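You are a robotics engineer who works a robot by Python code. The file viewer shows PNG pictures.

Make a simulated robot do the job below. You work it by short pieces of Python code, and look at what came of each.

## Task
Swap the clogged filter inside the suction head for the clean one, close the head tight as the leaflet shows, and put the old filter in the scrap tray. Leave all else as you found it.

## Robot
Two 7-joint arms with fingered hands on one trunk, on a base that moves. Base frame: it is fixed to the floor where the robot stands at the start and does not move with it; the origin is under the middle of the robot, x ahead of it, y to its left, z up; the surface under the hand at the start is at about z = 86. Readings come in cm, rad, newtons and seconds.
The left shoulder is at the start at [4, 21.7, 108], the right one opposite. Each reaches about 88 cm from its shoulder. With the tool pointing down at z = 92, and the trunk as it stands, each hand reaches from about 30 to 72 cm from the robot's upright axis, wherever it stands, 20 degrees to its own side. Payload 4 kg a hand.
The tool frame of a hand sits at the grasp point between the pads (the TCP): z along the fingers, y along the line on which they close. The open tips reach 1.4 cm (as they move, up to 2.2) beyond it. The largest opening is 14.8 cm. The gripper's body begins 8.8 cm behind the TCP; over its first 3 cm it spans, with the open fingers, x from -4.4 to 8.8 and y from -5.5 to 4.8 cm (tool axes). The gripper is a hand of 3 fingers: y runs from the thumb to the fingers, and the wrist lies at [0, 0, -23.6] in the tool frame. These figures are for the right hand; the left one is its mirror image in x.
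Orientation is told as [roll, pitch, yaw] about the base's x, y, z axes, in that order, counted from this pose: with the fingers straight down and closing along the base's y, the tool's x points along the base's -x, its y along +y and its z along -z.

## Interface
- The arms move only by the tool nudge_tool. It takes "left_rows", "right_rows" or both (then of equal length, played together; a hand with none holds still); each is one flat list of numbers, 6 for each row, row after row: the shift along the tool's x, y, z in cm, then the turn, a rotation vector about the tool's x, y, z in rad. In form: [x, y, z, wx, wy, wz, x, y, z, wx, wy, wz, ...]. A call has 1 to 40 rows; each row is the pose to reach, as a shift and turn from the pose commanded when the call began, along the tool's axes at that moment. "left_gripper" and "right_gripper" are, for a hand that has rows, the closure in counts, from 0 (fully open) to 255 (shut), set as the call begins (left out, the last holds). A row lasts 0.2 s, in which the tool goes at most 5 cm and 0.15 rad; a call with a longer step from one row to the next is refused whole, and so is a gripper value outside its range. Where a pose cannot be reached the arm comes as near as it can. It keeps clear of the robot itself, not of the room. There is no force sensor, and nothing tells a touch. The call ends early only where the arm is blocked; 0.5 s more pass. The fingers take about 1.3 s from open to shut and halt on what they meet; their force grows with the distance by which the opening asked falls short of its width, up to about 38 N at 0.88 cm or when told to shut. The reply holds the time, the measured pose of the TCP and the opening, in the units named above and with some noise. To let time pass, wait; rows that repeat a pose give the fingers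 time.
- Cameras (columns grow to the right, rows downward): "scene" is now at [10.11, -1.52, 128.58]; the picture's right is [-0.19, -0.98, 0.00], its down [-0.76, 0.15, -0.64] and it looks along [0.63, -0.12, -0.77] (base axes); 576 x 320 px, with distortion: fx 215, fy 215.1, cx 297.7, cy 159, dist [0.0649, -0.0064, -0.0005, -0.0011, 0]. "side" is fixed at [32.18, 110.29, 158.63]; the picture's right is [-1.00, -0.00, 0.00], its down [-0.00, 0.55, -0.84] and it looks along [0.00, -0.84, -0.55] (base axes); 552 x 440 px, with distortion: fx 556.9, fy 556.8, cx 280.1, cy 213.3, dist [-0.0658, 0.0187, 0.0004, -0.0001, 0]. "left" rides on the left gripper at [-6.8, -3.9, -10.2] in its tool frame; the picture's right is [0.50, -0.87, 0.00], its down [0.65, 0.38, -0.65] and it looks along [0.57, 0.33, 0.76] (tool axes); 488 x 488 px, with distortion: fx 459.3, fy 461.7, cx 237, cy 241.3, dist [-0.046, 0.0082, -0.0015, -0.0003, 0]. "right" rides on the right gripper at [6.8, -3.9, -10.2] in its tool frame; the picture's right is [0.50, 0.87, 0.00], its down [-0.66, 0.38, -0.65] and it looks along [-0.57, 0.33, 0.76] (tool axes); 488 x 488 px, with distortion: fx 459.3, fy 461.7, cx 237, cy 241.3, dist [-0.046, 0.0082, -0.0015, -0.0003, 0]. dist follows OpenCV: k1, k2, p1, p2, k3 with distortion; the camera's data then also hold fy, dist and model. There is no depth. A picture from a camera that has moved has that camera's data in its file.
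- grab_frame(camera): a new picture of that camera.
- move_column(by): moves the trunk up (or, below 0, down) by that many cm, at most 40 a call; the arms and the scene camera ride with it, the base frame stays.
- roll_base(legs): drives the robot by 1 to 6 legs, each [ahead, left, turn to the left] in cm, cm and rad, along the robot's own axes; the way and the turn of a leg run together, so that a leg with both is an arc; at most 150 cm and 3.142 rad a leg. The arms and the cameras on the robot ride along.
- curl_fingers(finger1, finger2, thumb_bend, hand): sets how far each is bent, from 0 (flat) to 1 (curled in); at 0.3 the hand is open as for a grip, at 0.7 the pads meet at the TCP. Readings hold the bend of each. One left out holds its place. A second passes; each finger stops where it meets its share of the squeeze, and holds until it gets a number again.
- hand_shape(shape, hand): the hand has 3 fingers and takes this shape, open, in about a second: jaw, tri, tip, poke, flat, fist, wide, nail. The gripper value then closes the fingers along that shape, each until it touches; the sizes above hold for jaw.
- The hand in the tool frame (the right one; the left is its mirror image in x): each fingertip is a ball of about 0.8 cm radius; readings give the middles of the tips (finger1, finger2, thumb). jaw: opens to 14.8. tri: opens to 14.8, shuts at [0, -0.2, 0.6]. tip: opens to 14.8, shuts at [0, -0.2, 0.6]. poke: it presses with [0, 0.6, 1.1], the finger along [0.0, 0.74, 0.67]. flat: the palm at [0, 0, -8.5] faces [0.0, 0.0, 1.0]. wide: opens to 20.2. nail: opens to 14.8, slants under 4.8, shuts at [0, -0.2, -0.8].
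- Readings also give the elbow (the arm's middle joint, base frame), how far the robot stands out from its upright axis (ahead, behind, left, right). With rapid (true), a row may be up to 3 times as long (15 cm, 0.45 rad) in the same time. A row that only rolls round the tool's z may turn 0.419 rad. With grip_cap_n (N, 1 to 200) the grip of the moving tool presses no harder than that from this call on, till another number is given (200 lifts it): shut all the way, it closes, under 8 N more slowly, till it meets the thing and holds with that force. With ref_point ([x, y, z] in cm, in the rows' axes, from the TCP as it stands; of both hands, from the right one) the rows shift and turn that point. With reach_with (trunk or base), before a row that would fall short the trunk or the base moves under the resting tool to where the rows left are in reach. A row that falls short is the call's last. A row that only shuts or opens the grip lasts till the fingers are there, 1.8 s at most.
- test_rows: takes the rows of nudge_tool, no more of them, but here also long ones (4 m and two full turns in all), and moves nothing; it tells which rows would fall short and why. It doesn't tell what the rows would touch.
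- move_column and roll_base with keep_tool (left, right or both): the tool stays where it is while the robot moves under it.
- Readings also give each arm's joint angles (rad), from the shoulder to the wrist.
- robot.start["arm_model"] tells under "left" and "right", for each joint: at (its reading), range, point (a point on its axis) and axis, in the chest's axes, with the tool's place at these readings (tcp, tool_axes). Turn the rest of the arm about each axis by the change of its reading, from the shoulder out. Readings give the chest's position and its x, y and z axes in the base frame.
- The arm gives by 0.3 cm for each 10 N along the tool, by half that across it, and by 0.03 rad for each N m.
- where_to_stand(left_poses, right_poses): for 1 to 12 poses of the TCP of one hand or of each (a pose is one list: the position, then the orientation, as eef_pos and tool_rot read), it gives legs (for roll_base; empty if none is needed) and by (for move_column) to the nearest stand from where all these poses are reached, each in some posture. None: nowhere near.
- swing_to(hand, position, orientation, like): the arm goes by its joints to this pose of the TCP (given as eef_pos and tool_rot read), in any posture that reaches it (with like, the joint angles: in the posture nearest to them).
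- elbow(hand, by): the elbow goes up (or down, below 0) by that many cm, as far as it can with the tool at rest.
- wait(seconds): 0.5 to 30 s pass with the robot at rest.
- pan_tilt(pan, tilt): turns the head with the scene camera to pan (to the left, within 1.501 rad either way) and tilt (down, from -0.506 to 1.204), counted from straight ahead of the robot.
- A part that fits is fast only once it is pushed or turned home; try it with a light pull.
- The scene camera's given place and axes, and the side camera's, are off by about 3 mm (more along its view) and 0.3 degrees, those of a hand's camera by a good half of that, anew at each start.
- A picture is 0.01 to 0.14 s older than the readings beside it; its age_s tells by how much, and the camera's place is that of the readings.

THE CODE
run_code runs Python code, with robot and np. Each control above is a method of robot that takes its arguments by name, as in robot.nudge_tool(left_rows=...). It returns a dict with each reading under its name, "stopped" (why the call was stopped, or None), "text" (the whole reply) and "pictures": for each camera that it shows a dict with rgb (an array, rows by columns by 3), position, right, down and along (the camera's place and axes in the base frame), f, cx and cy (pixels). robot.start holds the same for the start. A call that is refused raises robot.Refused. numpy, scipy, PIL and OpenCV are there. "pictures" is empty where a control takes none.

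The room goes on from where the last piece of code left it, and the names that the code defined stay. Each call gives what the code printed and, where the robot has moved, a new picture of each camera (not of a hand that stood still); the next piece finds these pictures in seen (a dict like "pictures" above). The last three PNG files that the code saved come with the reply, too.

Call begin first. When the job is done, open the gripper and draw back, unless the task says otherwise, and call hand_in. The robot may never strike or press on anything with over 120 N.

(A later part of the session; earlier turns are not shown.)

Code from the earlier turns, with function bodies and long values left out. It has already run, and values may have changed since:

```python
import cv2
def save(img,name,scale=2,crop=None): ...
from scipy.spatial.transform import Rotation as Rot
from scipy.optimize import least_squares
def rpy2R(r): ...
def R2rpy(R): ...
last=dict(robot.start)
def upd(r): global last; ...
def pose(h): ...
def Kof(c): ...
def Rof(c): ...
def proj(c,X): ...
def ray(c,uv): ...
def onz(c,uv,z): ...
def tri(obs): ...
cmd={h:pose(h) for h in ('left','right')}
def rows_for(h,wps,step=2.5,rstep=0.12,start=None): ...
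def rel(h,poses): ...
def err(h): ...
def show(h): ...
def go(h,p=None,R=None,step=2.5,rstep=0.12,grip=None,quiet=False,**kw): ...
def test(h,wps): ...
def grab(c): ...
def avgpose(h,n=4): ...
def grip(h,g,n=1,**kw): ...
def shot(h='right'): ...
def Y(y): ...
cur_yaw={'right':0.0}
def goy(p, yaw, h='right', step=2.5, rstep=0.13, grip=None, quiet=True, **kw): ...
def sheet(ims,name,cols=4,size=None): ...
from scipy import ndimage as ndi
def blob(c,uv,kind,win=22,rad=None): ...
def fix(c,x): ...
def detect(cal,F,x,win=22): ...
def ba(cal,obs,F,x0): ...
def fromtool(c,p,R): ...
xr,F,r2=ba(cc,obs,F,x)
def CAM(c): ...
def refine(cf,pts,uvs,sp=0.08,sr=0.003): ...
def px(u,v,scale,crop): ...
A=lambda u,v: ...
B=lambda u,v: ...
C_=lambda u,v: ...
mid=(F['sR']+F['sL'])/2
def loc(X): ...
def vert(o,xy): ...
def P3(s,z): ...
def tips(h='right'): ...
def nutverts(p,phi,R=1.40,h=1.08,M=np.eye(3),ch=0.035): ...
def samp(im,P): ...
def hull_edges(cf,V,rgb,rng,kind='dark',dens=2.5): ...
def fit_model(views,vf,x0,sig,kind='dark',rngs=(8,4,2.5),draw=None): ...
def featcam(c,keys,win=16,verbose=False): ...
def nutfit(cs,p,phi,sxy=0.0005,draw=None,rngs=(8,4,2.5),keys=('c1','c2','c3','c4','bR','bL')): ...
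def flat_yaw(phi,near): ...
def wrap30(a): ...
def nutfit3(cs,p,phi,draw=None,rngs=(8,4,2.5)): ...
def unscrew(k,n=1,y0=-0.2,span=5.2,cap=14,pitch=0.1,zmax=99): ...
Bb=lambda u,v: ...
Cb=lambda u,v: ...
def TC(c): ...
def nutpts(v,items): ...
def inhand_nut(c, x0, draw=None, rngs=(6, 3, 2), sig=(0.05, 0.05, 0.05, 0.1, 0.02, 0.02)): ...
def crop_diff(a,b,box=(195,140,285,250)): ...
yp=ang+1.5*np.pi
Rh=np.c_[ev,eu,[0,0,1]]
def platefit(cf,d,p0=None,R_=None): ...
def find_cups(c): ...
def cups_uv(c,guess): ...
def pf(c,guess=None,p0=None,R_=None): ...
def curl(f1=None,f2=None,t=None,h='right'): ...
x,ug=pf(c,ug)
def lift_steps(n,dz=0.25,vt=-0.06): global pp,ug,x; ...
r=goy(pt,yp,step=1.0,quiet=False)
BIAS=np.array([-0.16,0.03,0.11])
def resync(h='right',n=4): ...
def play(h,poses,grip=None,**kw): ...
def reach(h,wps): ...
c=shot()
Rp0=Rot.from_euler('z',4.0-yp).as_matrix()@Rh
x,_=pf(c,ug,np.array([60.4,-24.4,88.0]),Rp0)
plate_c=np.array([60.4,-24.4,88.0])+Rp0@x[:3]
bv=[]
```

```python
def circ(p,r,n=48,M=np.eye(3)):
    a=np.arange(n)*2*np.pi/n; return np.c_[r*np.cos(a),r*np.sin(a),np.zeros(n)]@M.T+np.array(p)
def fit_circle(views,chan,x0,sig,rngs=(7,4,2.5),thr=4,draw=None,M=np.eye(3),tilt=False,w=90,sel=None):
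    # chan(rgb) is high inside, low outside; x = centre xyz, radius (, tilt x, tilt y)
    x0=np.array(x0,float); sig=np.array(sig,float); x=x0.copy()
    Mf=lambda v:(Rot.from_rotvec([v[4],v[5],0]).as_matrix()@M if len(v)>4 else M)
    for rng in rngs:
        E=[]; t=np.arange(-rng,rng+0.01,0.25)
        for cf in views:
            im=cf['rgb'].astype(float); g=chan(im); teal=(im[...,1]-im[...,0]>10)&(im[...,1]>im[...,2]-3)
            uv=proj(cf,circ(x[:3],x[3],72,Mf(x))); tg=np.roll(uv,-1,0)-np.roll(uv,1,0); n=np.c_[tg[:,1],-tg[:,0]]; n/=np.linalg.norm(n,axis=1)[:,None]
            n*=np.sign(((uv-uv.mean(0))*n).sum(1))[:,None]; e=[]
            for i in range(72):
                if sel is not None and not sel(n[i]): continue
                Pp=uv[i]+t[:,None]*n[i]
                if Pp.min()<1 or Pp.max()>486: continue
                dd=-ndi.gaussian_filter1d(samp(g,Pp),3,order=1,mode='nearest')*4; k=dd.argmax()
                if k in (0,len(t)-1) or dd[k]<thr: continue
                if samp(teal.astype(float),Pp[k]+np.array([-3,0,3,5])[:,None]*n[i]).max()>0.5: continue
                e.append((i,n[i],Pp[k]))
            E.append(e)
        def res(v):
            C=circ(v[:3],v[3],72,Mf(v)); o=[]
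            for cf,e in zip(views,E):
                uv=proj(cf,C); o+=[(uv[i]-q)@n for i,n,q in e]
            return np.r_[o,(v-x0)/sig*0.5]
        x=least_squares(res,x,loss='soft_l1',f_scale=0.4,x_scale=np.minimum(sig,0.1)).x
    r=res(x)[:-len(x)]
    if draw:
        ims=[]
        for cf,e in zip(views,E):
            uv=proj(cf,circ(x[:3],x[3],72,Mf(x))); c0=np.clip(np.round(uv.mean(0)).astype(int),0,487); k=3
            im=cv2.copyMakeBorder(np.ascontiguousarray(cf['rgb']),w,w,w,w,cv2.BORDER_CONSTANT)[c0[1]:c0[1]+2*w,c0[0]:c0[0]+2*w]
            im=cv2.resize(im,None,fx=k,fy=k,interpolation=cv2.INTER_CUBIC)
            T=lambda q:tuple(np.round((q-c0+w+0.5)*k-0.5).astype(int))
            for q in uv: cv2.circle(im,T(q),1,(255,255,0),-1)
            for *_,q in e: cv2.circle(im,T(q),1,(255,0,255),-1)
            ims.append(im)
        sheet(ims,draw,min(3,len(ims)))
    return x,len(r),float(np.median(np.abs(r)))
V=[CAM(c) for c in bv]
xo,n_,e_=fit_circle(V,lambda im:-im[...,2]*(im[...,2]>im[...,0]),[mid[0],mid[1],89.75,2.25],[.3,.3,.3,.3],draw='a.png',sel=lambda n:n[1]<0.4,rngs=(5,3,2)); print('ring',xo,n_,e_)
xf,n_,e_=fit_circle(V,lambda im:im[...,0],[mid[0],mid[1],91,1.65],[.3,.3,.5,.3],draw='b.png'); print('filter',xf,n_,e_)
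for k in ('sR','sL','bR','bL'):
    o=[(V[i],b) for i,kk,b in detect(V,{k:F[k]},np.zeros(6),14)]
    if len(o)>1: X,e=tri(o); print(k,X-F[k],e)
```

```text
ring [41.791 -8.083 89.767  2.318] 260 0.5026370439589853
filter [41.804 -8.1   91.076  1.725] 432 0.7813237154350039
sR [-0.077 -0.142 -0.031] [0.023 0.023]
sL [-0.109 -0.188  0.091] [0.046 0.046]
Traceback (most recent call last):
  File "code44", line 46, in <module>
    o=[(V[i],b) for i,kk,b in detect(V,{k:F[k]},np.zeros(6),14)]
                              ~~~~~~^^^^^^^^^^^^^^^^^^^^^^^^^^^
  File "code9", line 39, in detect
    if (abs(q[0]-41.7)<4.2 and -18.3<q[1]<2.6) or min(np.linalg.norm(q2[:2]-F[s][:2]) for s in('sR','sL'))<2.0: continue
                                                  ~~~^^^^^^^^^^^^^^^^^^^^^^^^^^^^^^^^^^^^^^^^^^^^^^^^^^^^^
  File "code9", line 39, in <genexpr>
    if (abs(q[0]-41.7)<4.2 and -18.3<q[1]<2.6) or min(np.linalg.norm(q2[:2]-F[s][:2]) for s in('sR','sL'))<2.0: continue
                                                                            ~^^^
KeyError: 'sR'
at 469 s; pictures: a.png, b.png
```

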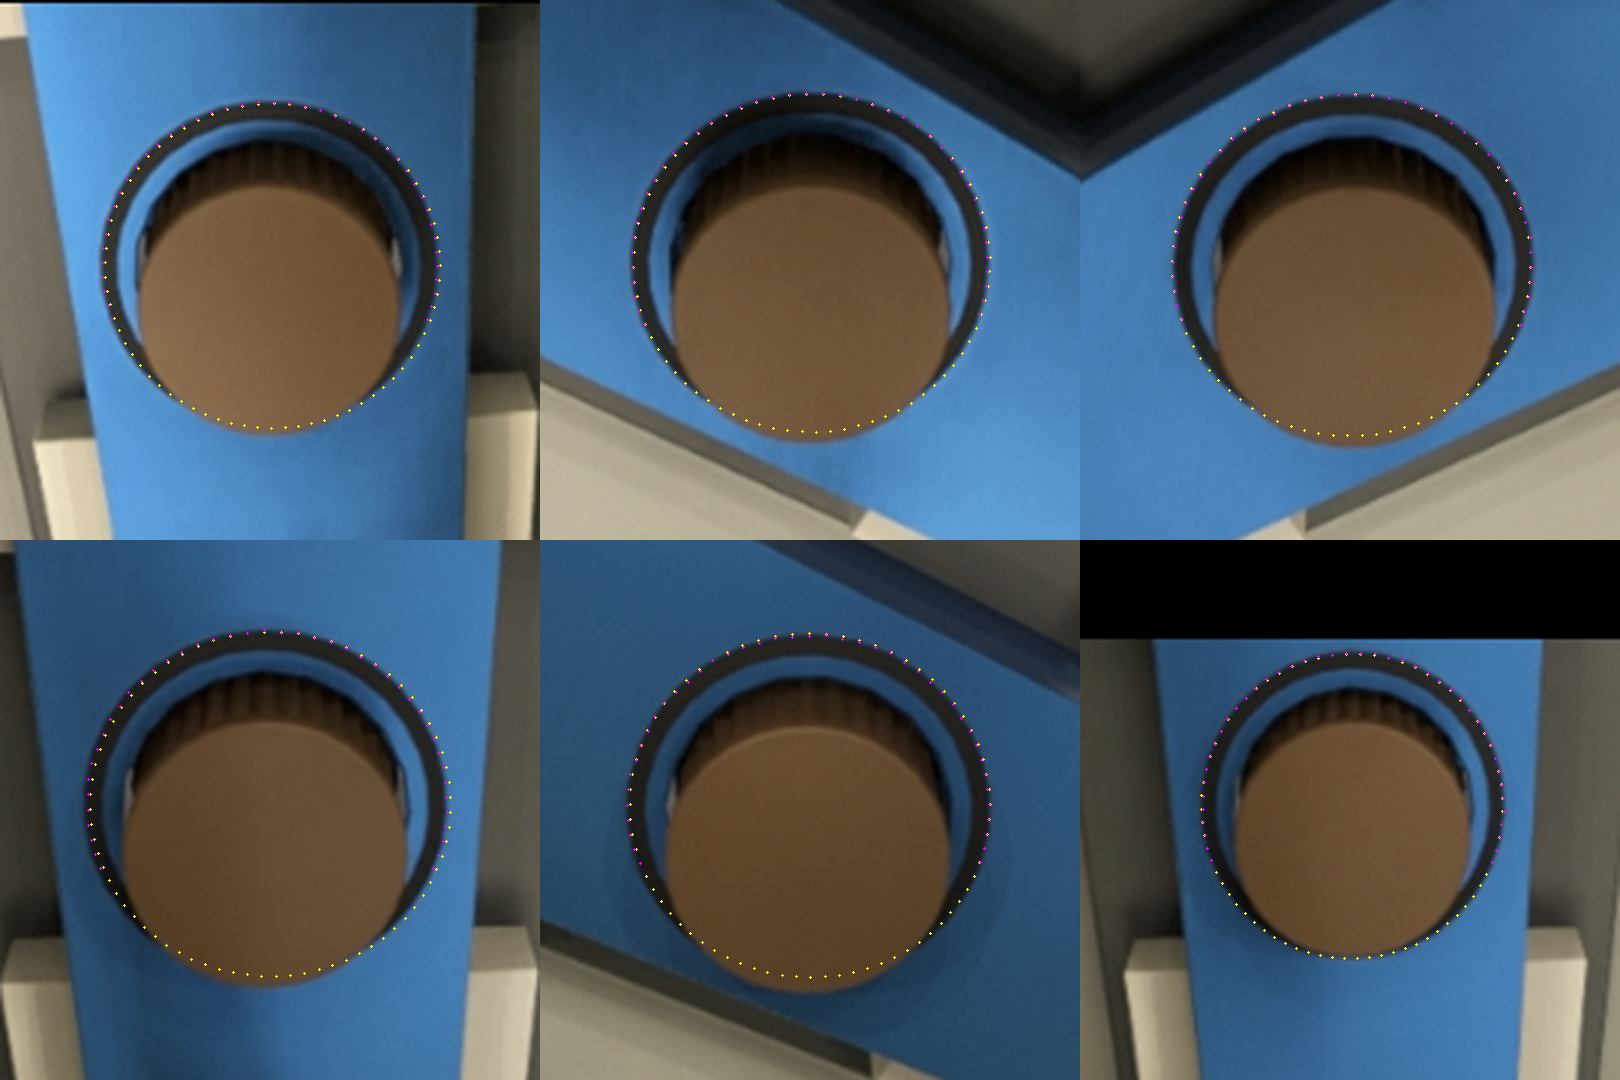

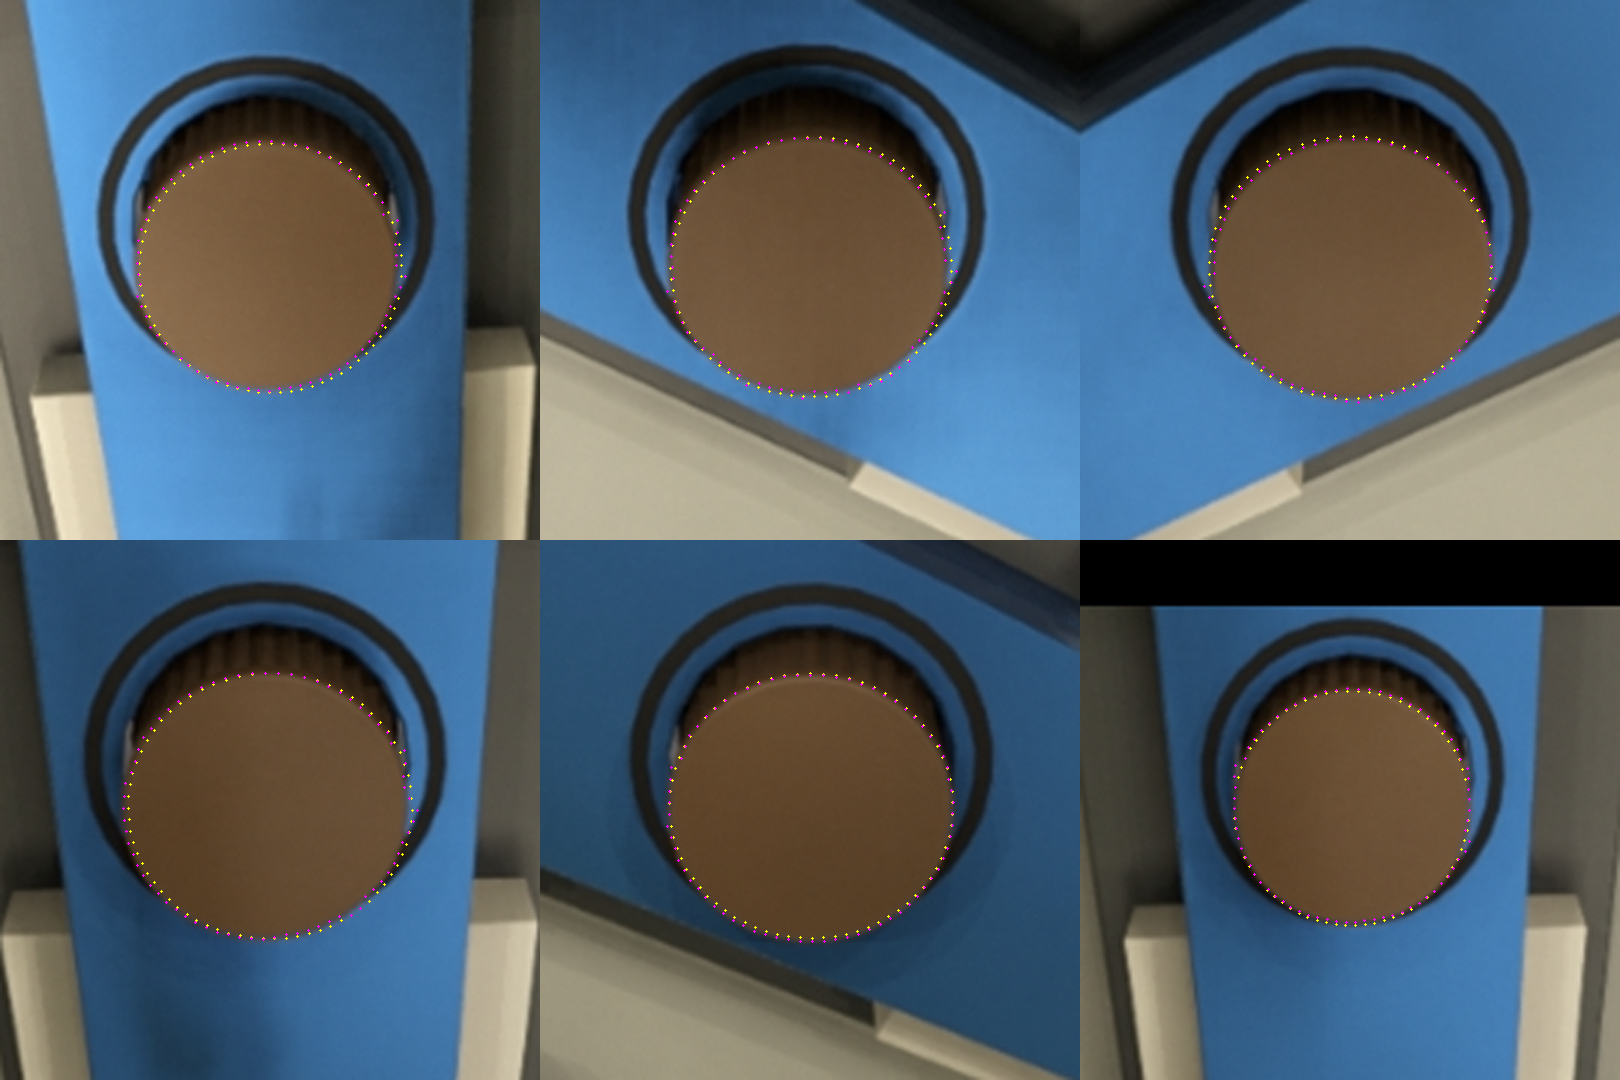

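```python
def shift_frame(d):
    cmd['right']=(cmd['right'][0]+np.array(d),cmd['right'][1])
shift_frame([0.07,0.15,-0.03]); plate_c=plate_c+[0.07,0.15,-0.03]
fc=np.array([41.87,-7.95,91.05])
goy(P3(fc,96),0.6,grip=168); grip('right',168,2)
goy(P3(fc,92.5),0.6,step=1); c=shot()
print(fit_circle([CAM(c)],lambda im:im[...,0],[*fc,1.72],[.3,.3,.003,.003]))
goy(P3(fc,91.15),0.6,step=0.4,quiet=False); c=shot(); ims=[c]
print(fit_circle([CAM(c)],lambda im:im[...,0],[*fc,1.72],[.3,.3,.003,.003]),tips().ravel())
for g in (190,202):
    grip('right',g,3); ims.append(shot()); print(g,last['right_finger_gap'],tips().ravel(),err('right')[0])
sheet([c['rgb'][60:340,100:380] for c in ims],'a.png',3,(640,640))
```

```text
(array([41.888, -7.965, 91.05 ,  1.736]), 72, 0.06128386614822111)
right pos [41.66 -7.9  91.3 ] rot [0.005 0.004 0.6  ] gap 5.08 err [-0.21  0.05  0.15] [ 0.002  0.006 -0.   ] t 473.8
(array([41.817, -8.019, 91.05 ,  1.732]), 72, 0.048732966793249344) [ 2.83  1.74  0.63 -2.95  1.71  0.59 -0.01 -3.26  0.53]
190 3.77 [ 2.05  1.13  0.55 -2.24  1.26  0.51 -0.03 -2.67  0.5 ] [-0.23  0.04  0.17]
202 3.51 [ 1.89  1.05  0.43 -1.93  1.06  0.39 -0.03 -2.32  0.47] [-0.22  0.04  0.15]
at 477 s; pictures: scene, right, side, a.png
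```

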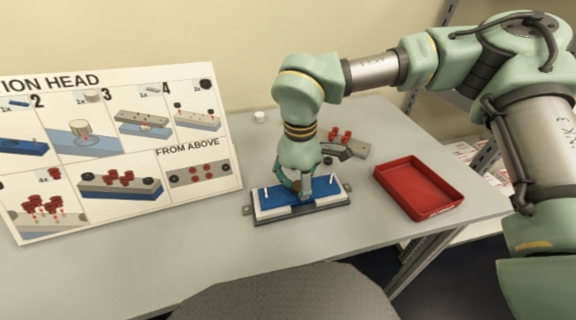

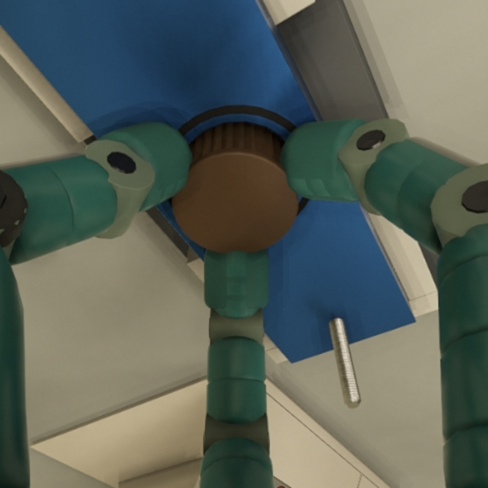

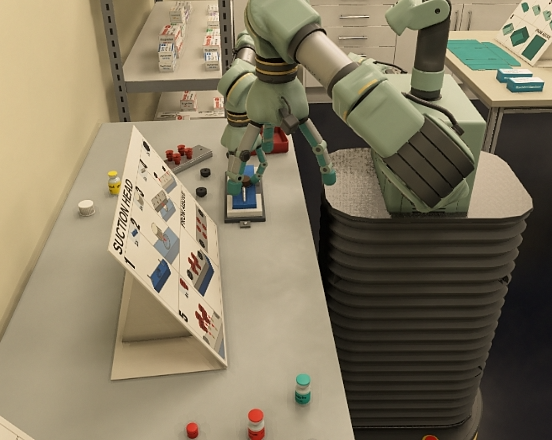

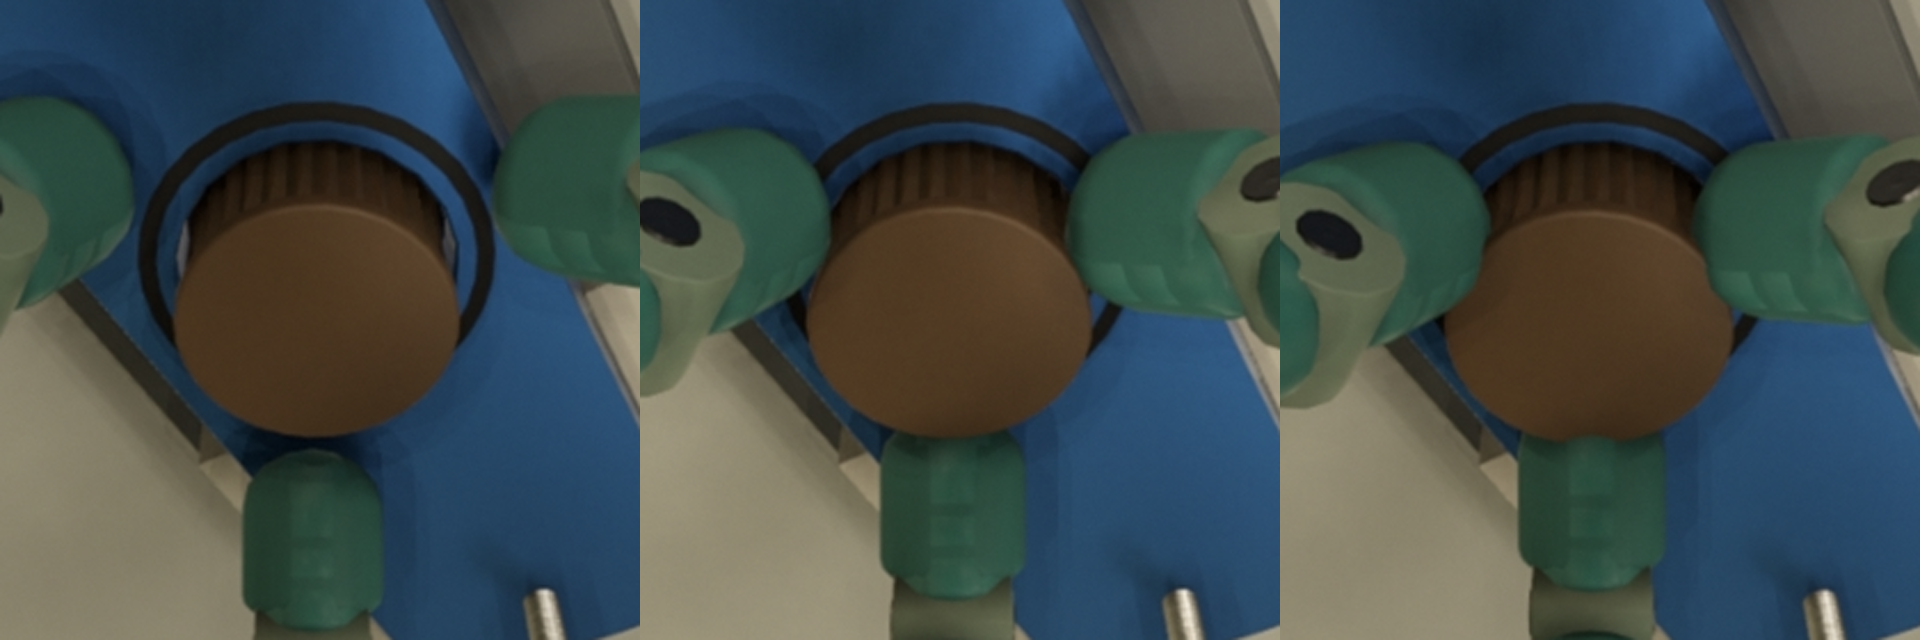

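```python
c0=ims[-1]; ims=[]
for dz in (0.2,0.4,0.7,1.0,1.3,1.6,2.0,2.5):
    goy(P3(fc,91.15+dz),0.6,step=0.15); c=shot(); ims.append(c); d=crop_diff(c0,c,(190,140,285,255)); print(dz,d,err('right')[0],tips().ravel())
    if abs(d[1])>3 or abs(d[0])>4 or d[2]<0.6: break
sheet([c['rgb'][60:340,100:380] for c in ims],'a.png',4,(480,480))
```

```text
0.2 (np.int64(0), np.int64(0), 0.98) [-0.27 -0.01  0.12] [ 1.89  1.05  0.43 -1.95  0.99  0.36 -0.03 -2.32  0.47]
0.4 (np.int64(0), np.int64(-1), 0.93) [-0.2   0.02  0.11] [ 1.89  1.05  0.43 -1.95  0.99  0.36 -0.03 -2.32  0.47]
0.7 (np.int64(0), np.int64(-2), 0.82) [-0.11  0.04  0.19] [ 1.89  1.05  0.43 -1.95  0.99  0.36 -0.03 -2.32  0.47]
1.0 (np.int64(0), np.int64(-7), 0.71) [-0.18  0.11  0.09] [ 1.89  1.05  0.43 -1.95  0.99  0.36 -0.03 -2.32  0.47]
at 480 s; pictures: scene, right, side, a.png
```

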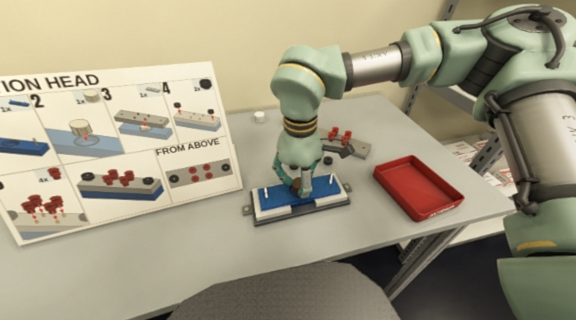

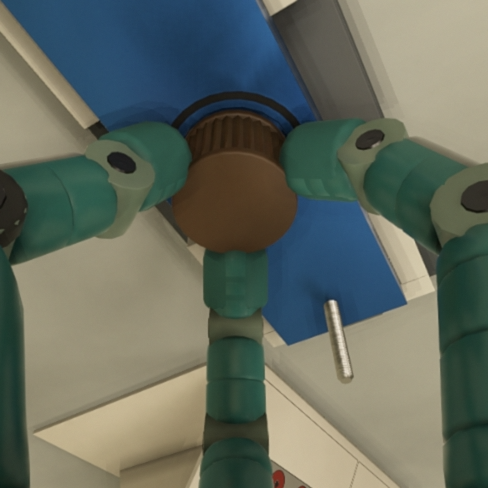

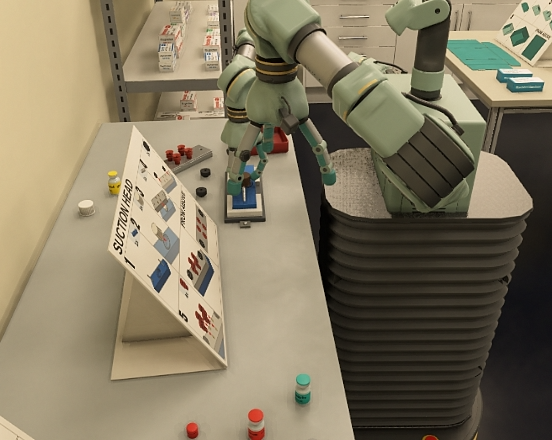

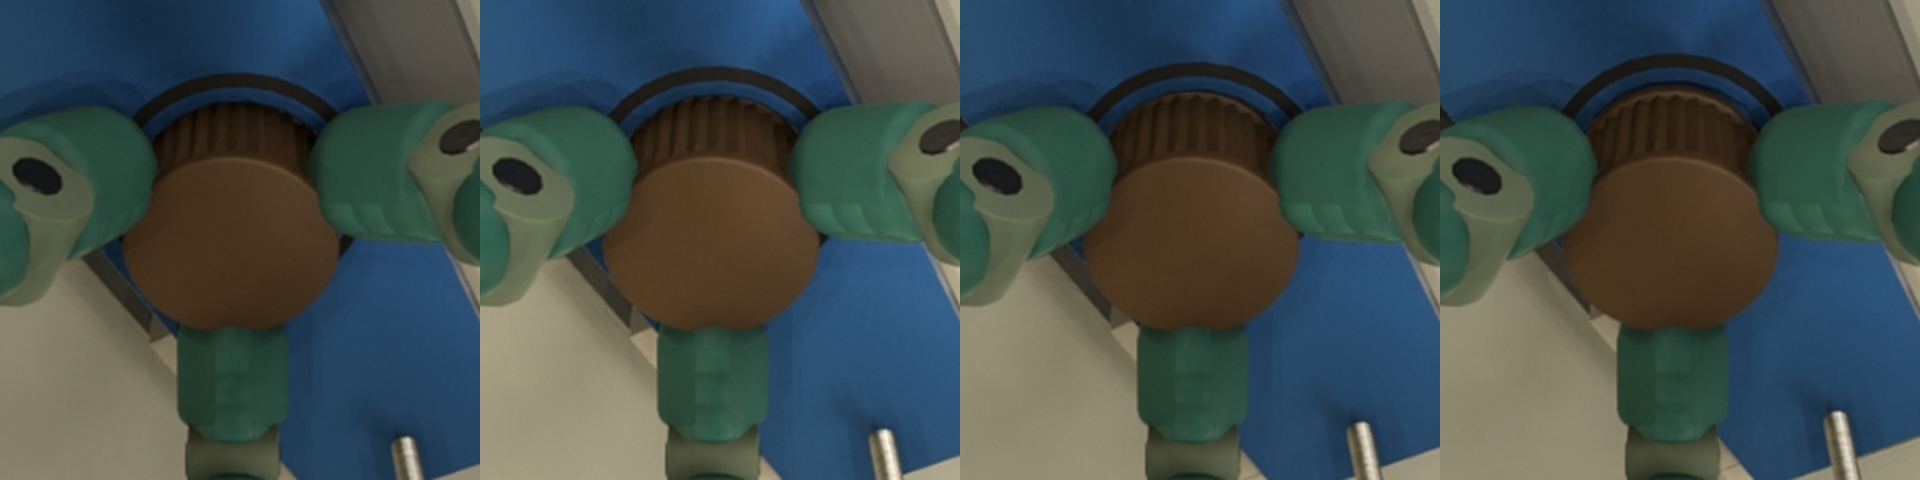

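```python
goy(P3(fc,93.5),0.6,step=0.3); c1_=shot()
goy(P3(fc,98),0.6,step=0.8); c2_=shot()
print(reach('right',[(np.array([39.3,-36,98]),Y(0.6)),(np.array([39.3,-36,88.5]),Y(0.6))]))
goy([39.3,-36,98],0.6,step=1.5,quiet=False); c3_=shot(); print(last['stands out'],last['right_elbow'])
sheet([c['rgb'] for c in (c1_,c2_,c3_)],'a.png',3,(650,650))
c=grab('scene'); save(c['rgb'],'b.png',5,(340,120,500,250)); cs=c
```

```text
True
right pos [ 39.05 -35.94  98.06] rot [0.005 0.004 0.6  ] gap 3.55 err [-0.25  0.06  0.06] [ 0.002  0.006 -0.   ] t 488.2
[44.7, 27.6, 58.4, 61.5] [17.77, -53.9, 118.13]
at 488 s; pictures: scene, right, side, a.png, b.png
```

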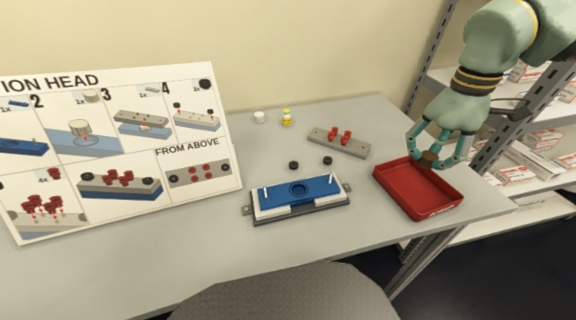

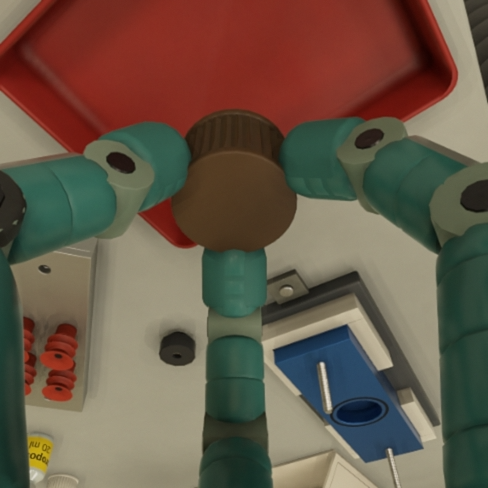

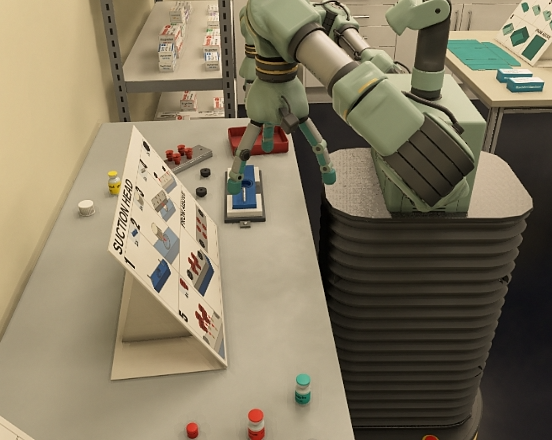

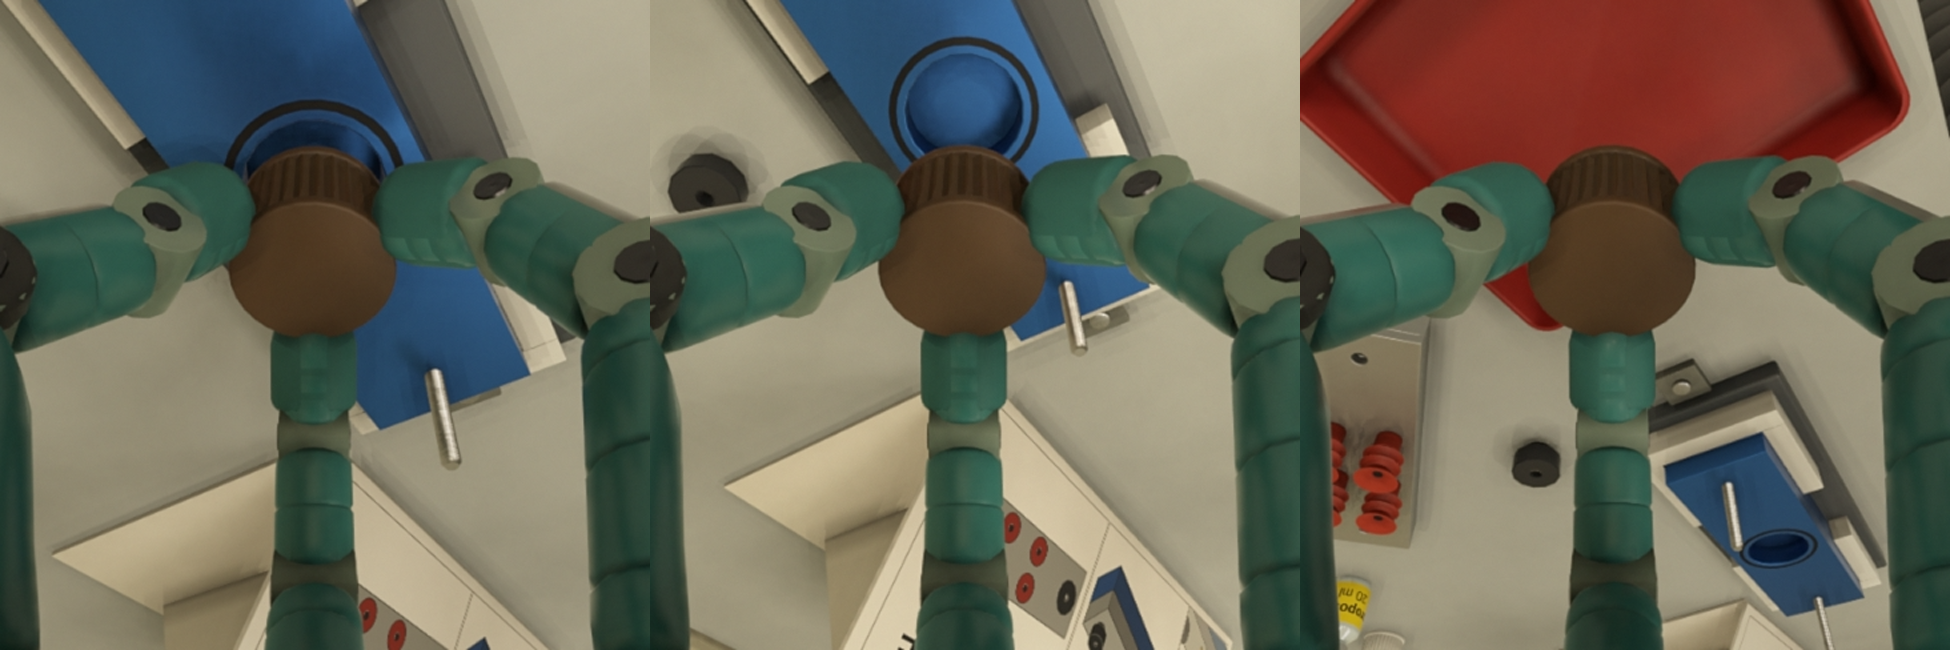

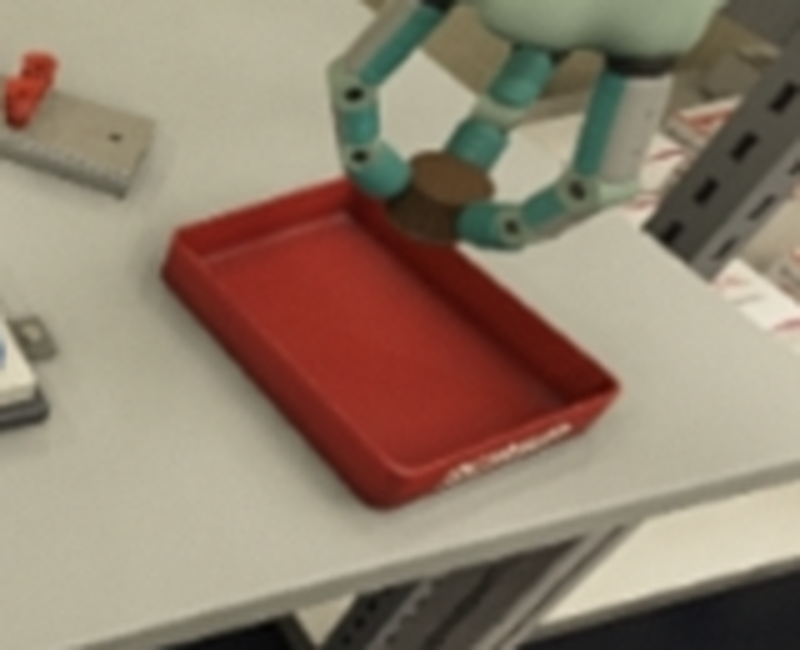

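```python
cf=CAM(c3_)
X,e=tri([(cf,(457,75)),(cs,px(392,478,5,(340,120)))]); print(X,e)
X2,e=tri([(cf,(185,248)),(cs,px(176,232,5,(340,120)))]); print(X2,e)
zt_=(X[2]+X2[2])/2
X3=onz(cs,px(620,385,5,(340,120)),zt_); X4=onz(cf,(-3,78),zt_); print(X3,X4); tc=(X+X2+X3+X4)/4; print(tc)
goy(P3(tc,93),0.6,step=1.0); goy(P3(tc,89.5),0.6,step=0.6,quiet=False); print(last['stands out'],last['right_elbow'])
for z in (89.1,88.9,88.7,88.5,88.3):
    goy(P3(tc,z),0.6,step=0.2); c=shot(); x,_,_=fit_circle([CAM(c)],lambda im:im[...,1],[tc[0],tc[1],z-0.1,1.73],[.1,.1,.1,.001]); print(z,err('right')[0],x[:3]-c['cp'],tips().ravel())
    if err('right')[0][2]>0.25: break
```

```text
[ 30.863 -31.866  88.713] [0.307 0.307]
[ 45.909 -28.941  89.434] [0.06 0.06]
[ 33.587 -44.116  89.073] [ 48.435 -40.645  89.073]
[ 39.699 -36.392  89.073]
right pos [ 39.34 -36.39  89.73] rot [0.007 0.001 0.599] gap 3.54 err [-0.359  0.002  0.23 ] [ 0.005  0.005 -0.001] t 491.7
[44.9, 27.6, 58.4, 62.2] [18.14, -54.73, 114.66]
89.1 [-0.229  0.092  0.07 ] [ 0.03  -0.188  0.063] [ 1.97  0.96  0.58 -1.95  0.99  0.36  0.02 -2.26  0.38]
88.9 [-0.209  0.142  0.16 ] [ 0.031 -0.188  0.064] [ 1.97  0.96  0.58 -1.95  0.99  0.36  0.02 -2.26  0.38]
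88.7 [-0.179 -0.008  0.37 ] [ 0.041 -0.154  0.046] [ 1.97  0.96  0.58 -1.95  0.99  0.36  0.02 -2.26  0.38]
at 494 s; pictures: scene, right, side
```

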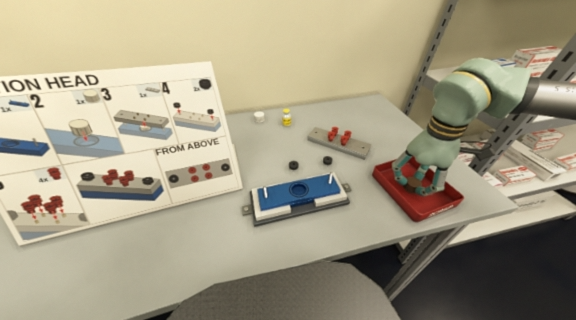

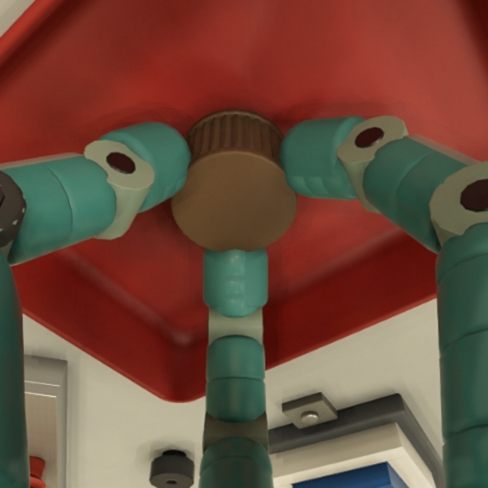

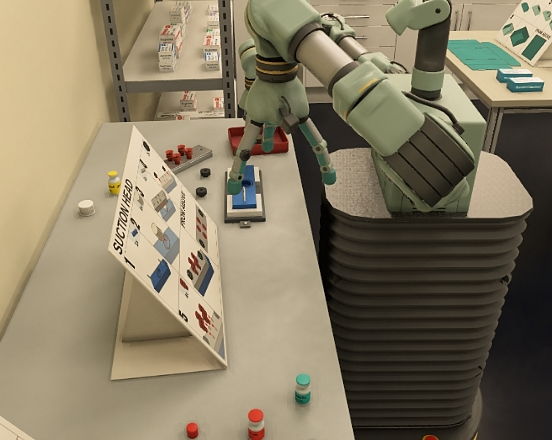

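```python
goy(P3(tc,88.8),0.6,step=0.2); grip('right',172,3); goy(P3(tc,92),0.6,step=0.8); c=shot()
print(fit_circle([CAM(c)],lambda im:im[...,1],[tc[0],tc[1],88.7,1.73],[.3,.3,.3,.001]))
goy(P3(tc,101),0.6,step=2); c2_=shot()
sheet([c['rgb'],c2_['rgb']],'a.png',2,(800,800))
goy([50,-14,103],0.6,step=2.5,grip=100)
cfil=np.array([78.9,-0.8,88.4])
for pitch in (0,-0.2,-0.35,-0.5):
    az=0.25; tilt=Rot.from_rotvec(pitch*np.array([-np.sin(az),np.cos(az),0])).as_matrix()
    Rg=tilt@Y(0.6)
    print(pitch,Rg[:,2]); print(robot.test_rows(right_rows=rel('right',[(cfil+[-3,-1,8],Rg),(cfil,Rg)]))['text'])
print(robot.where_to_stand(right_poses=[list(cfil)+[0,0,0.6],[41.9,-7.9,91,0,0,0.6]])['text'])
print(last['chest position'],last['trunk travel left (down, up)'])
```

```text
(array([ 39.805, -36.444,  88.938,   1.73 ]), 71, 0.22964007529479272)
0 [ 0.  0. -1.]
right hand would fall short: row 1, 2 (row 1: the arm is stretched; short by 12.0 cm and 0.0 rad; no clear posture reaches the last pose from here; it does with the base 20.0 cm ahead and 0.0 to the left; with reach_with the robot looks for a place from which the rows are in reach)
right fingertips at the last pose, as now bent (base frame): [[73.5, -1.3, 88.0], [81.0, 4.0, 88.0], [81.7, -5.2, 87.9]]
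-0.2 [ 0.192  0.049 -0.98 ]
right hand would fall short: row 1, 2 (row 1: the arm is stretched; short by 8.1 cm and 0.052 rad; no clear posture reaches the last pose from here; it does with the base 20.0 cm ahead and 0.0 to the left; with reach_with the robot looks for a place from which the rows are in reach)
right fingertips at the last pose, as now bent (base frame): [[73.7, -1.2, 86.9], [81.1, 4.0, 88.6], [81.8, -5.2, 88.3]]
-0.35 [ 0.332  0.085 -0.939]
right hand would fall short: row 1, 2 (row 1: the arm is stretched; short by 3.8 cm and 0.035 rad; no clear posture reaches the last pose from here; it does with the base 10.0 cm ahead and 0.0 to the left; with reach_with the robot looks for a place from which the rows are in reach)
right fingertips at the last pose, as now bent (base frame): [[74.0, -1.1, 86.2], [81.0, 4.0, 89.2], [81.8, -5.2, 88.6]]
-0.5 [ 0.465  0.119 -0.878]
right hand would fall short: row 2 (row 2: the arm is stretched; short by 4.3 cm and 0.0 rad; no clear posture reaches the last pose from here; it does with the base 10.0 cm ahead and 0.0 to the left; it does with the tool turned by [0.279, -0.436, 0.087] rad about the base axes; with reach_with the robot looks for a place from which the rows are in reach)
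right fingertips at the last pose, as now bent (base frame): [[74.4, -1.0, 85.5], [80.9, 4.0, 89.7], [81.8, -5.2, 88.9]]
legs: [[7.5, 7.5, 0.0], [0.0, 0.0, 1.571]]
by: -10.0
[0.45, 0.07, 107.92] [-25.0, 25.6]
at 502 s; pictures: scene, right, side, a.png
```

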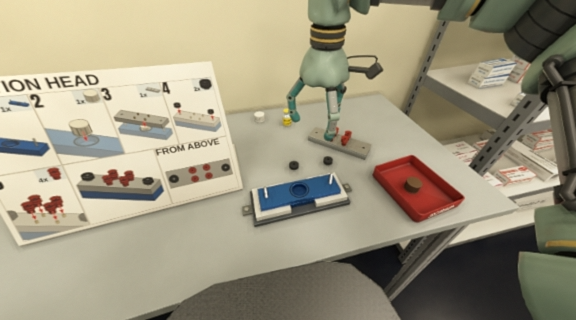

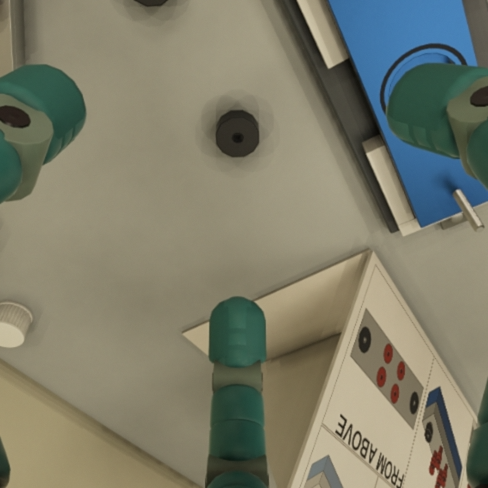

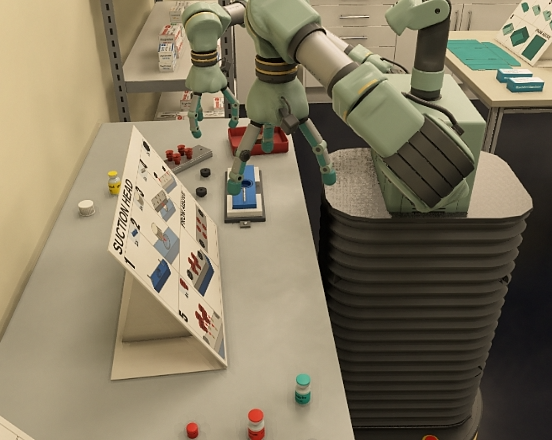

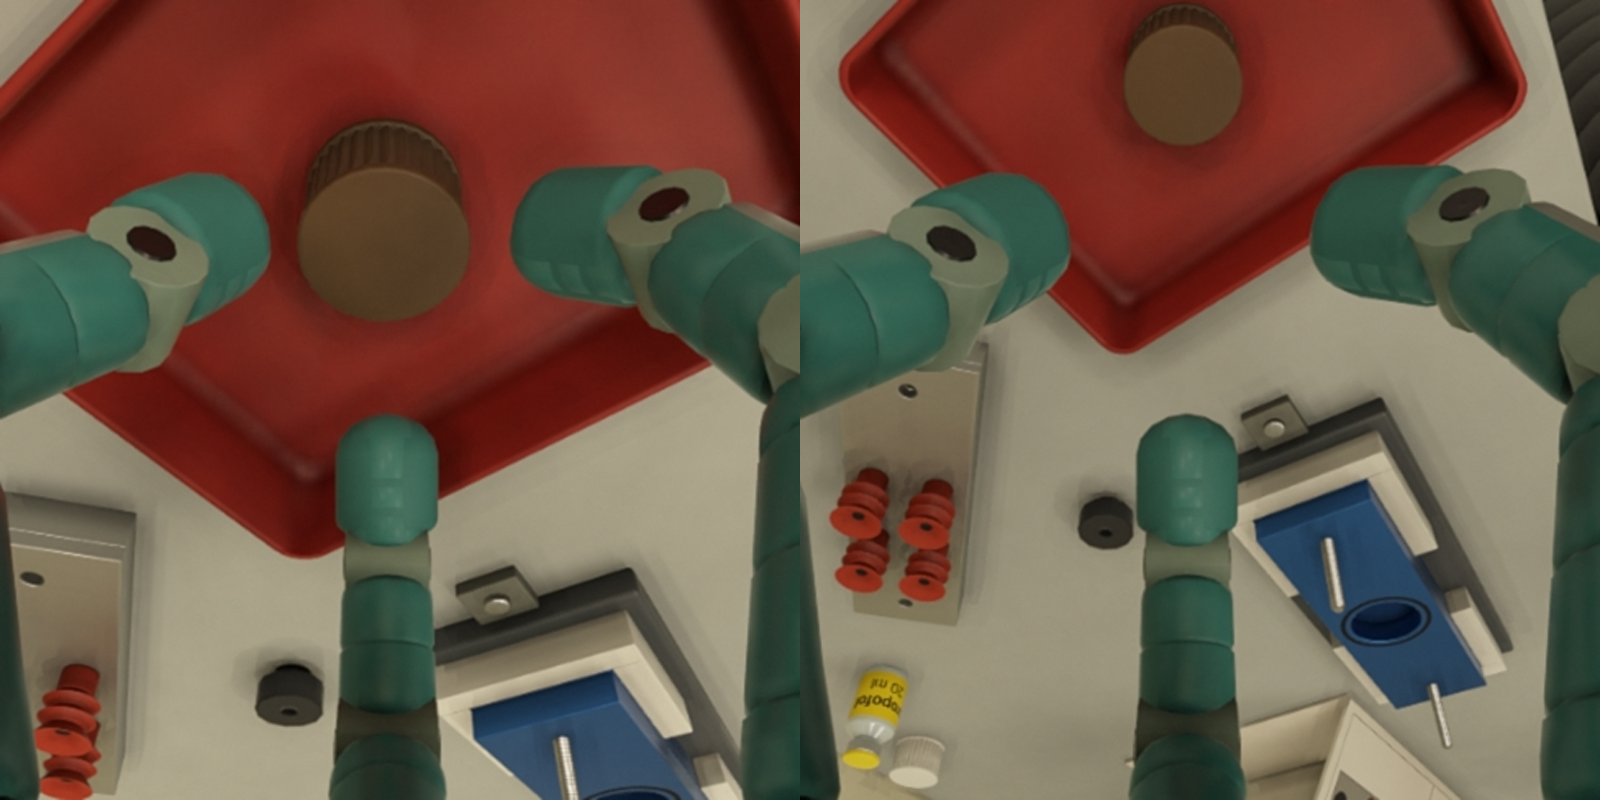

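```python
sd=grab('side'); save(sd['rgb'],'a.png',3.5,(270,60,552,440))
upd(robot.pan_tilt(pan=0.0,tilt=1.2)); s1=grab('scene'); save(s1['rgb'],'b.png',3)
upd(robot.pan_tilt(pan=1.5,tilt=0.8)); s2=grab('scene')
upd(robot.pan_tilt(pan=-1.5,tilt=0.8)); s3=grab('scene')
sheet([s2['rgb'],s3['rgb']],'c.png',1,(1440,800))
upd(robot.pan_tilt(pan=-0.19,tilt=0.75))
```

```text
at 510 s; pictures: scene, side, a.png, b.png, c.png
```

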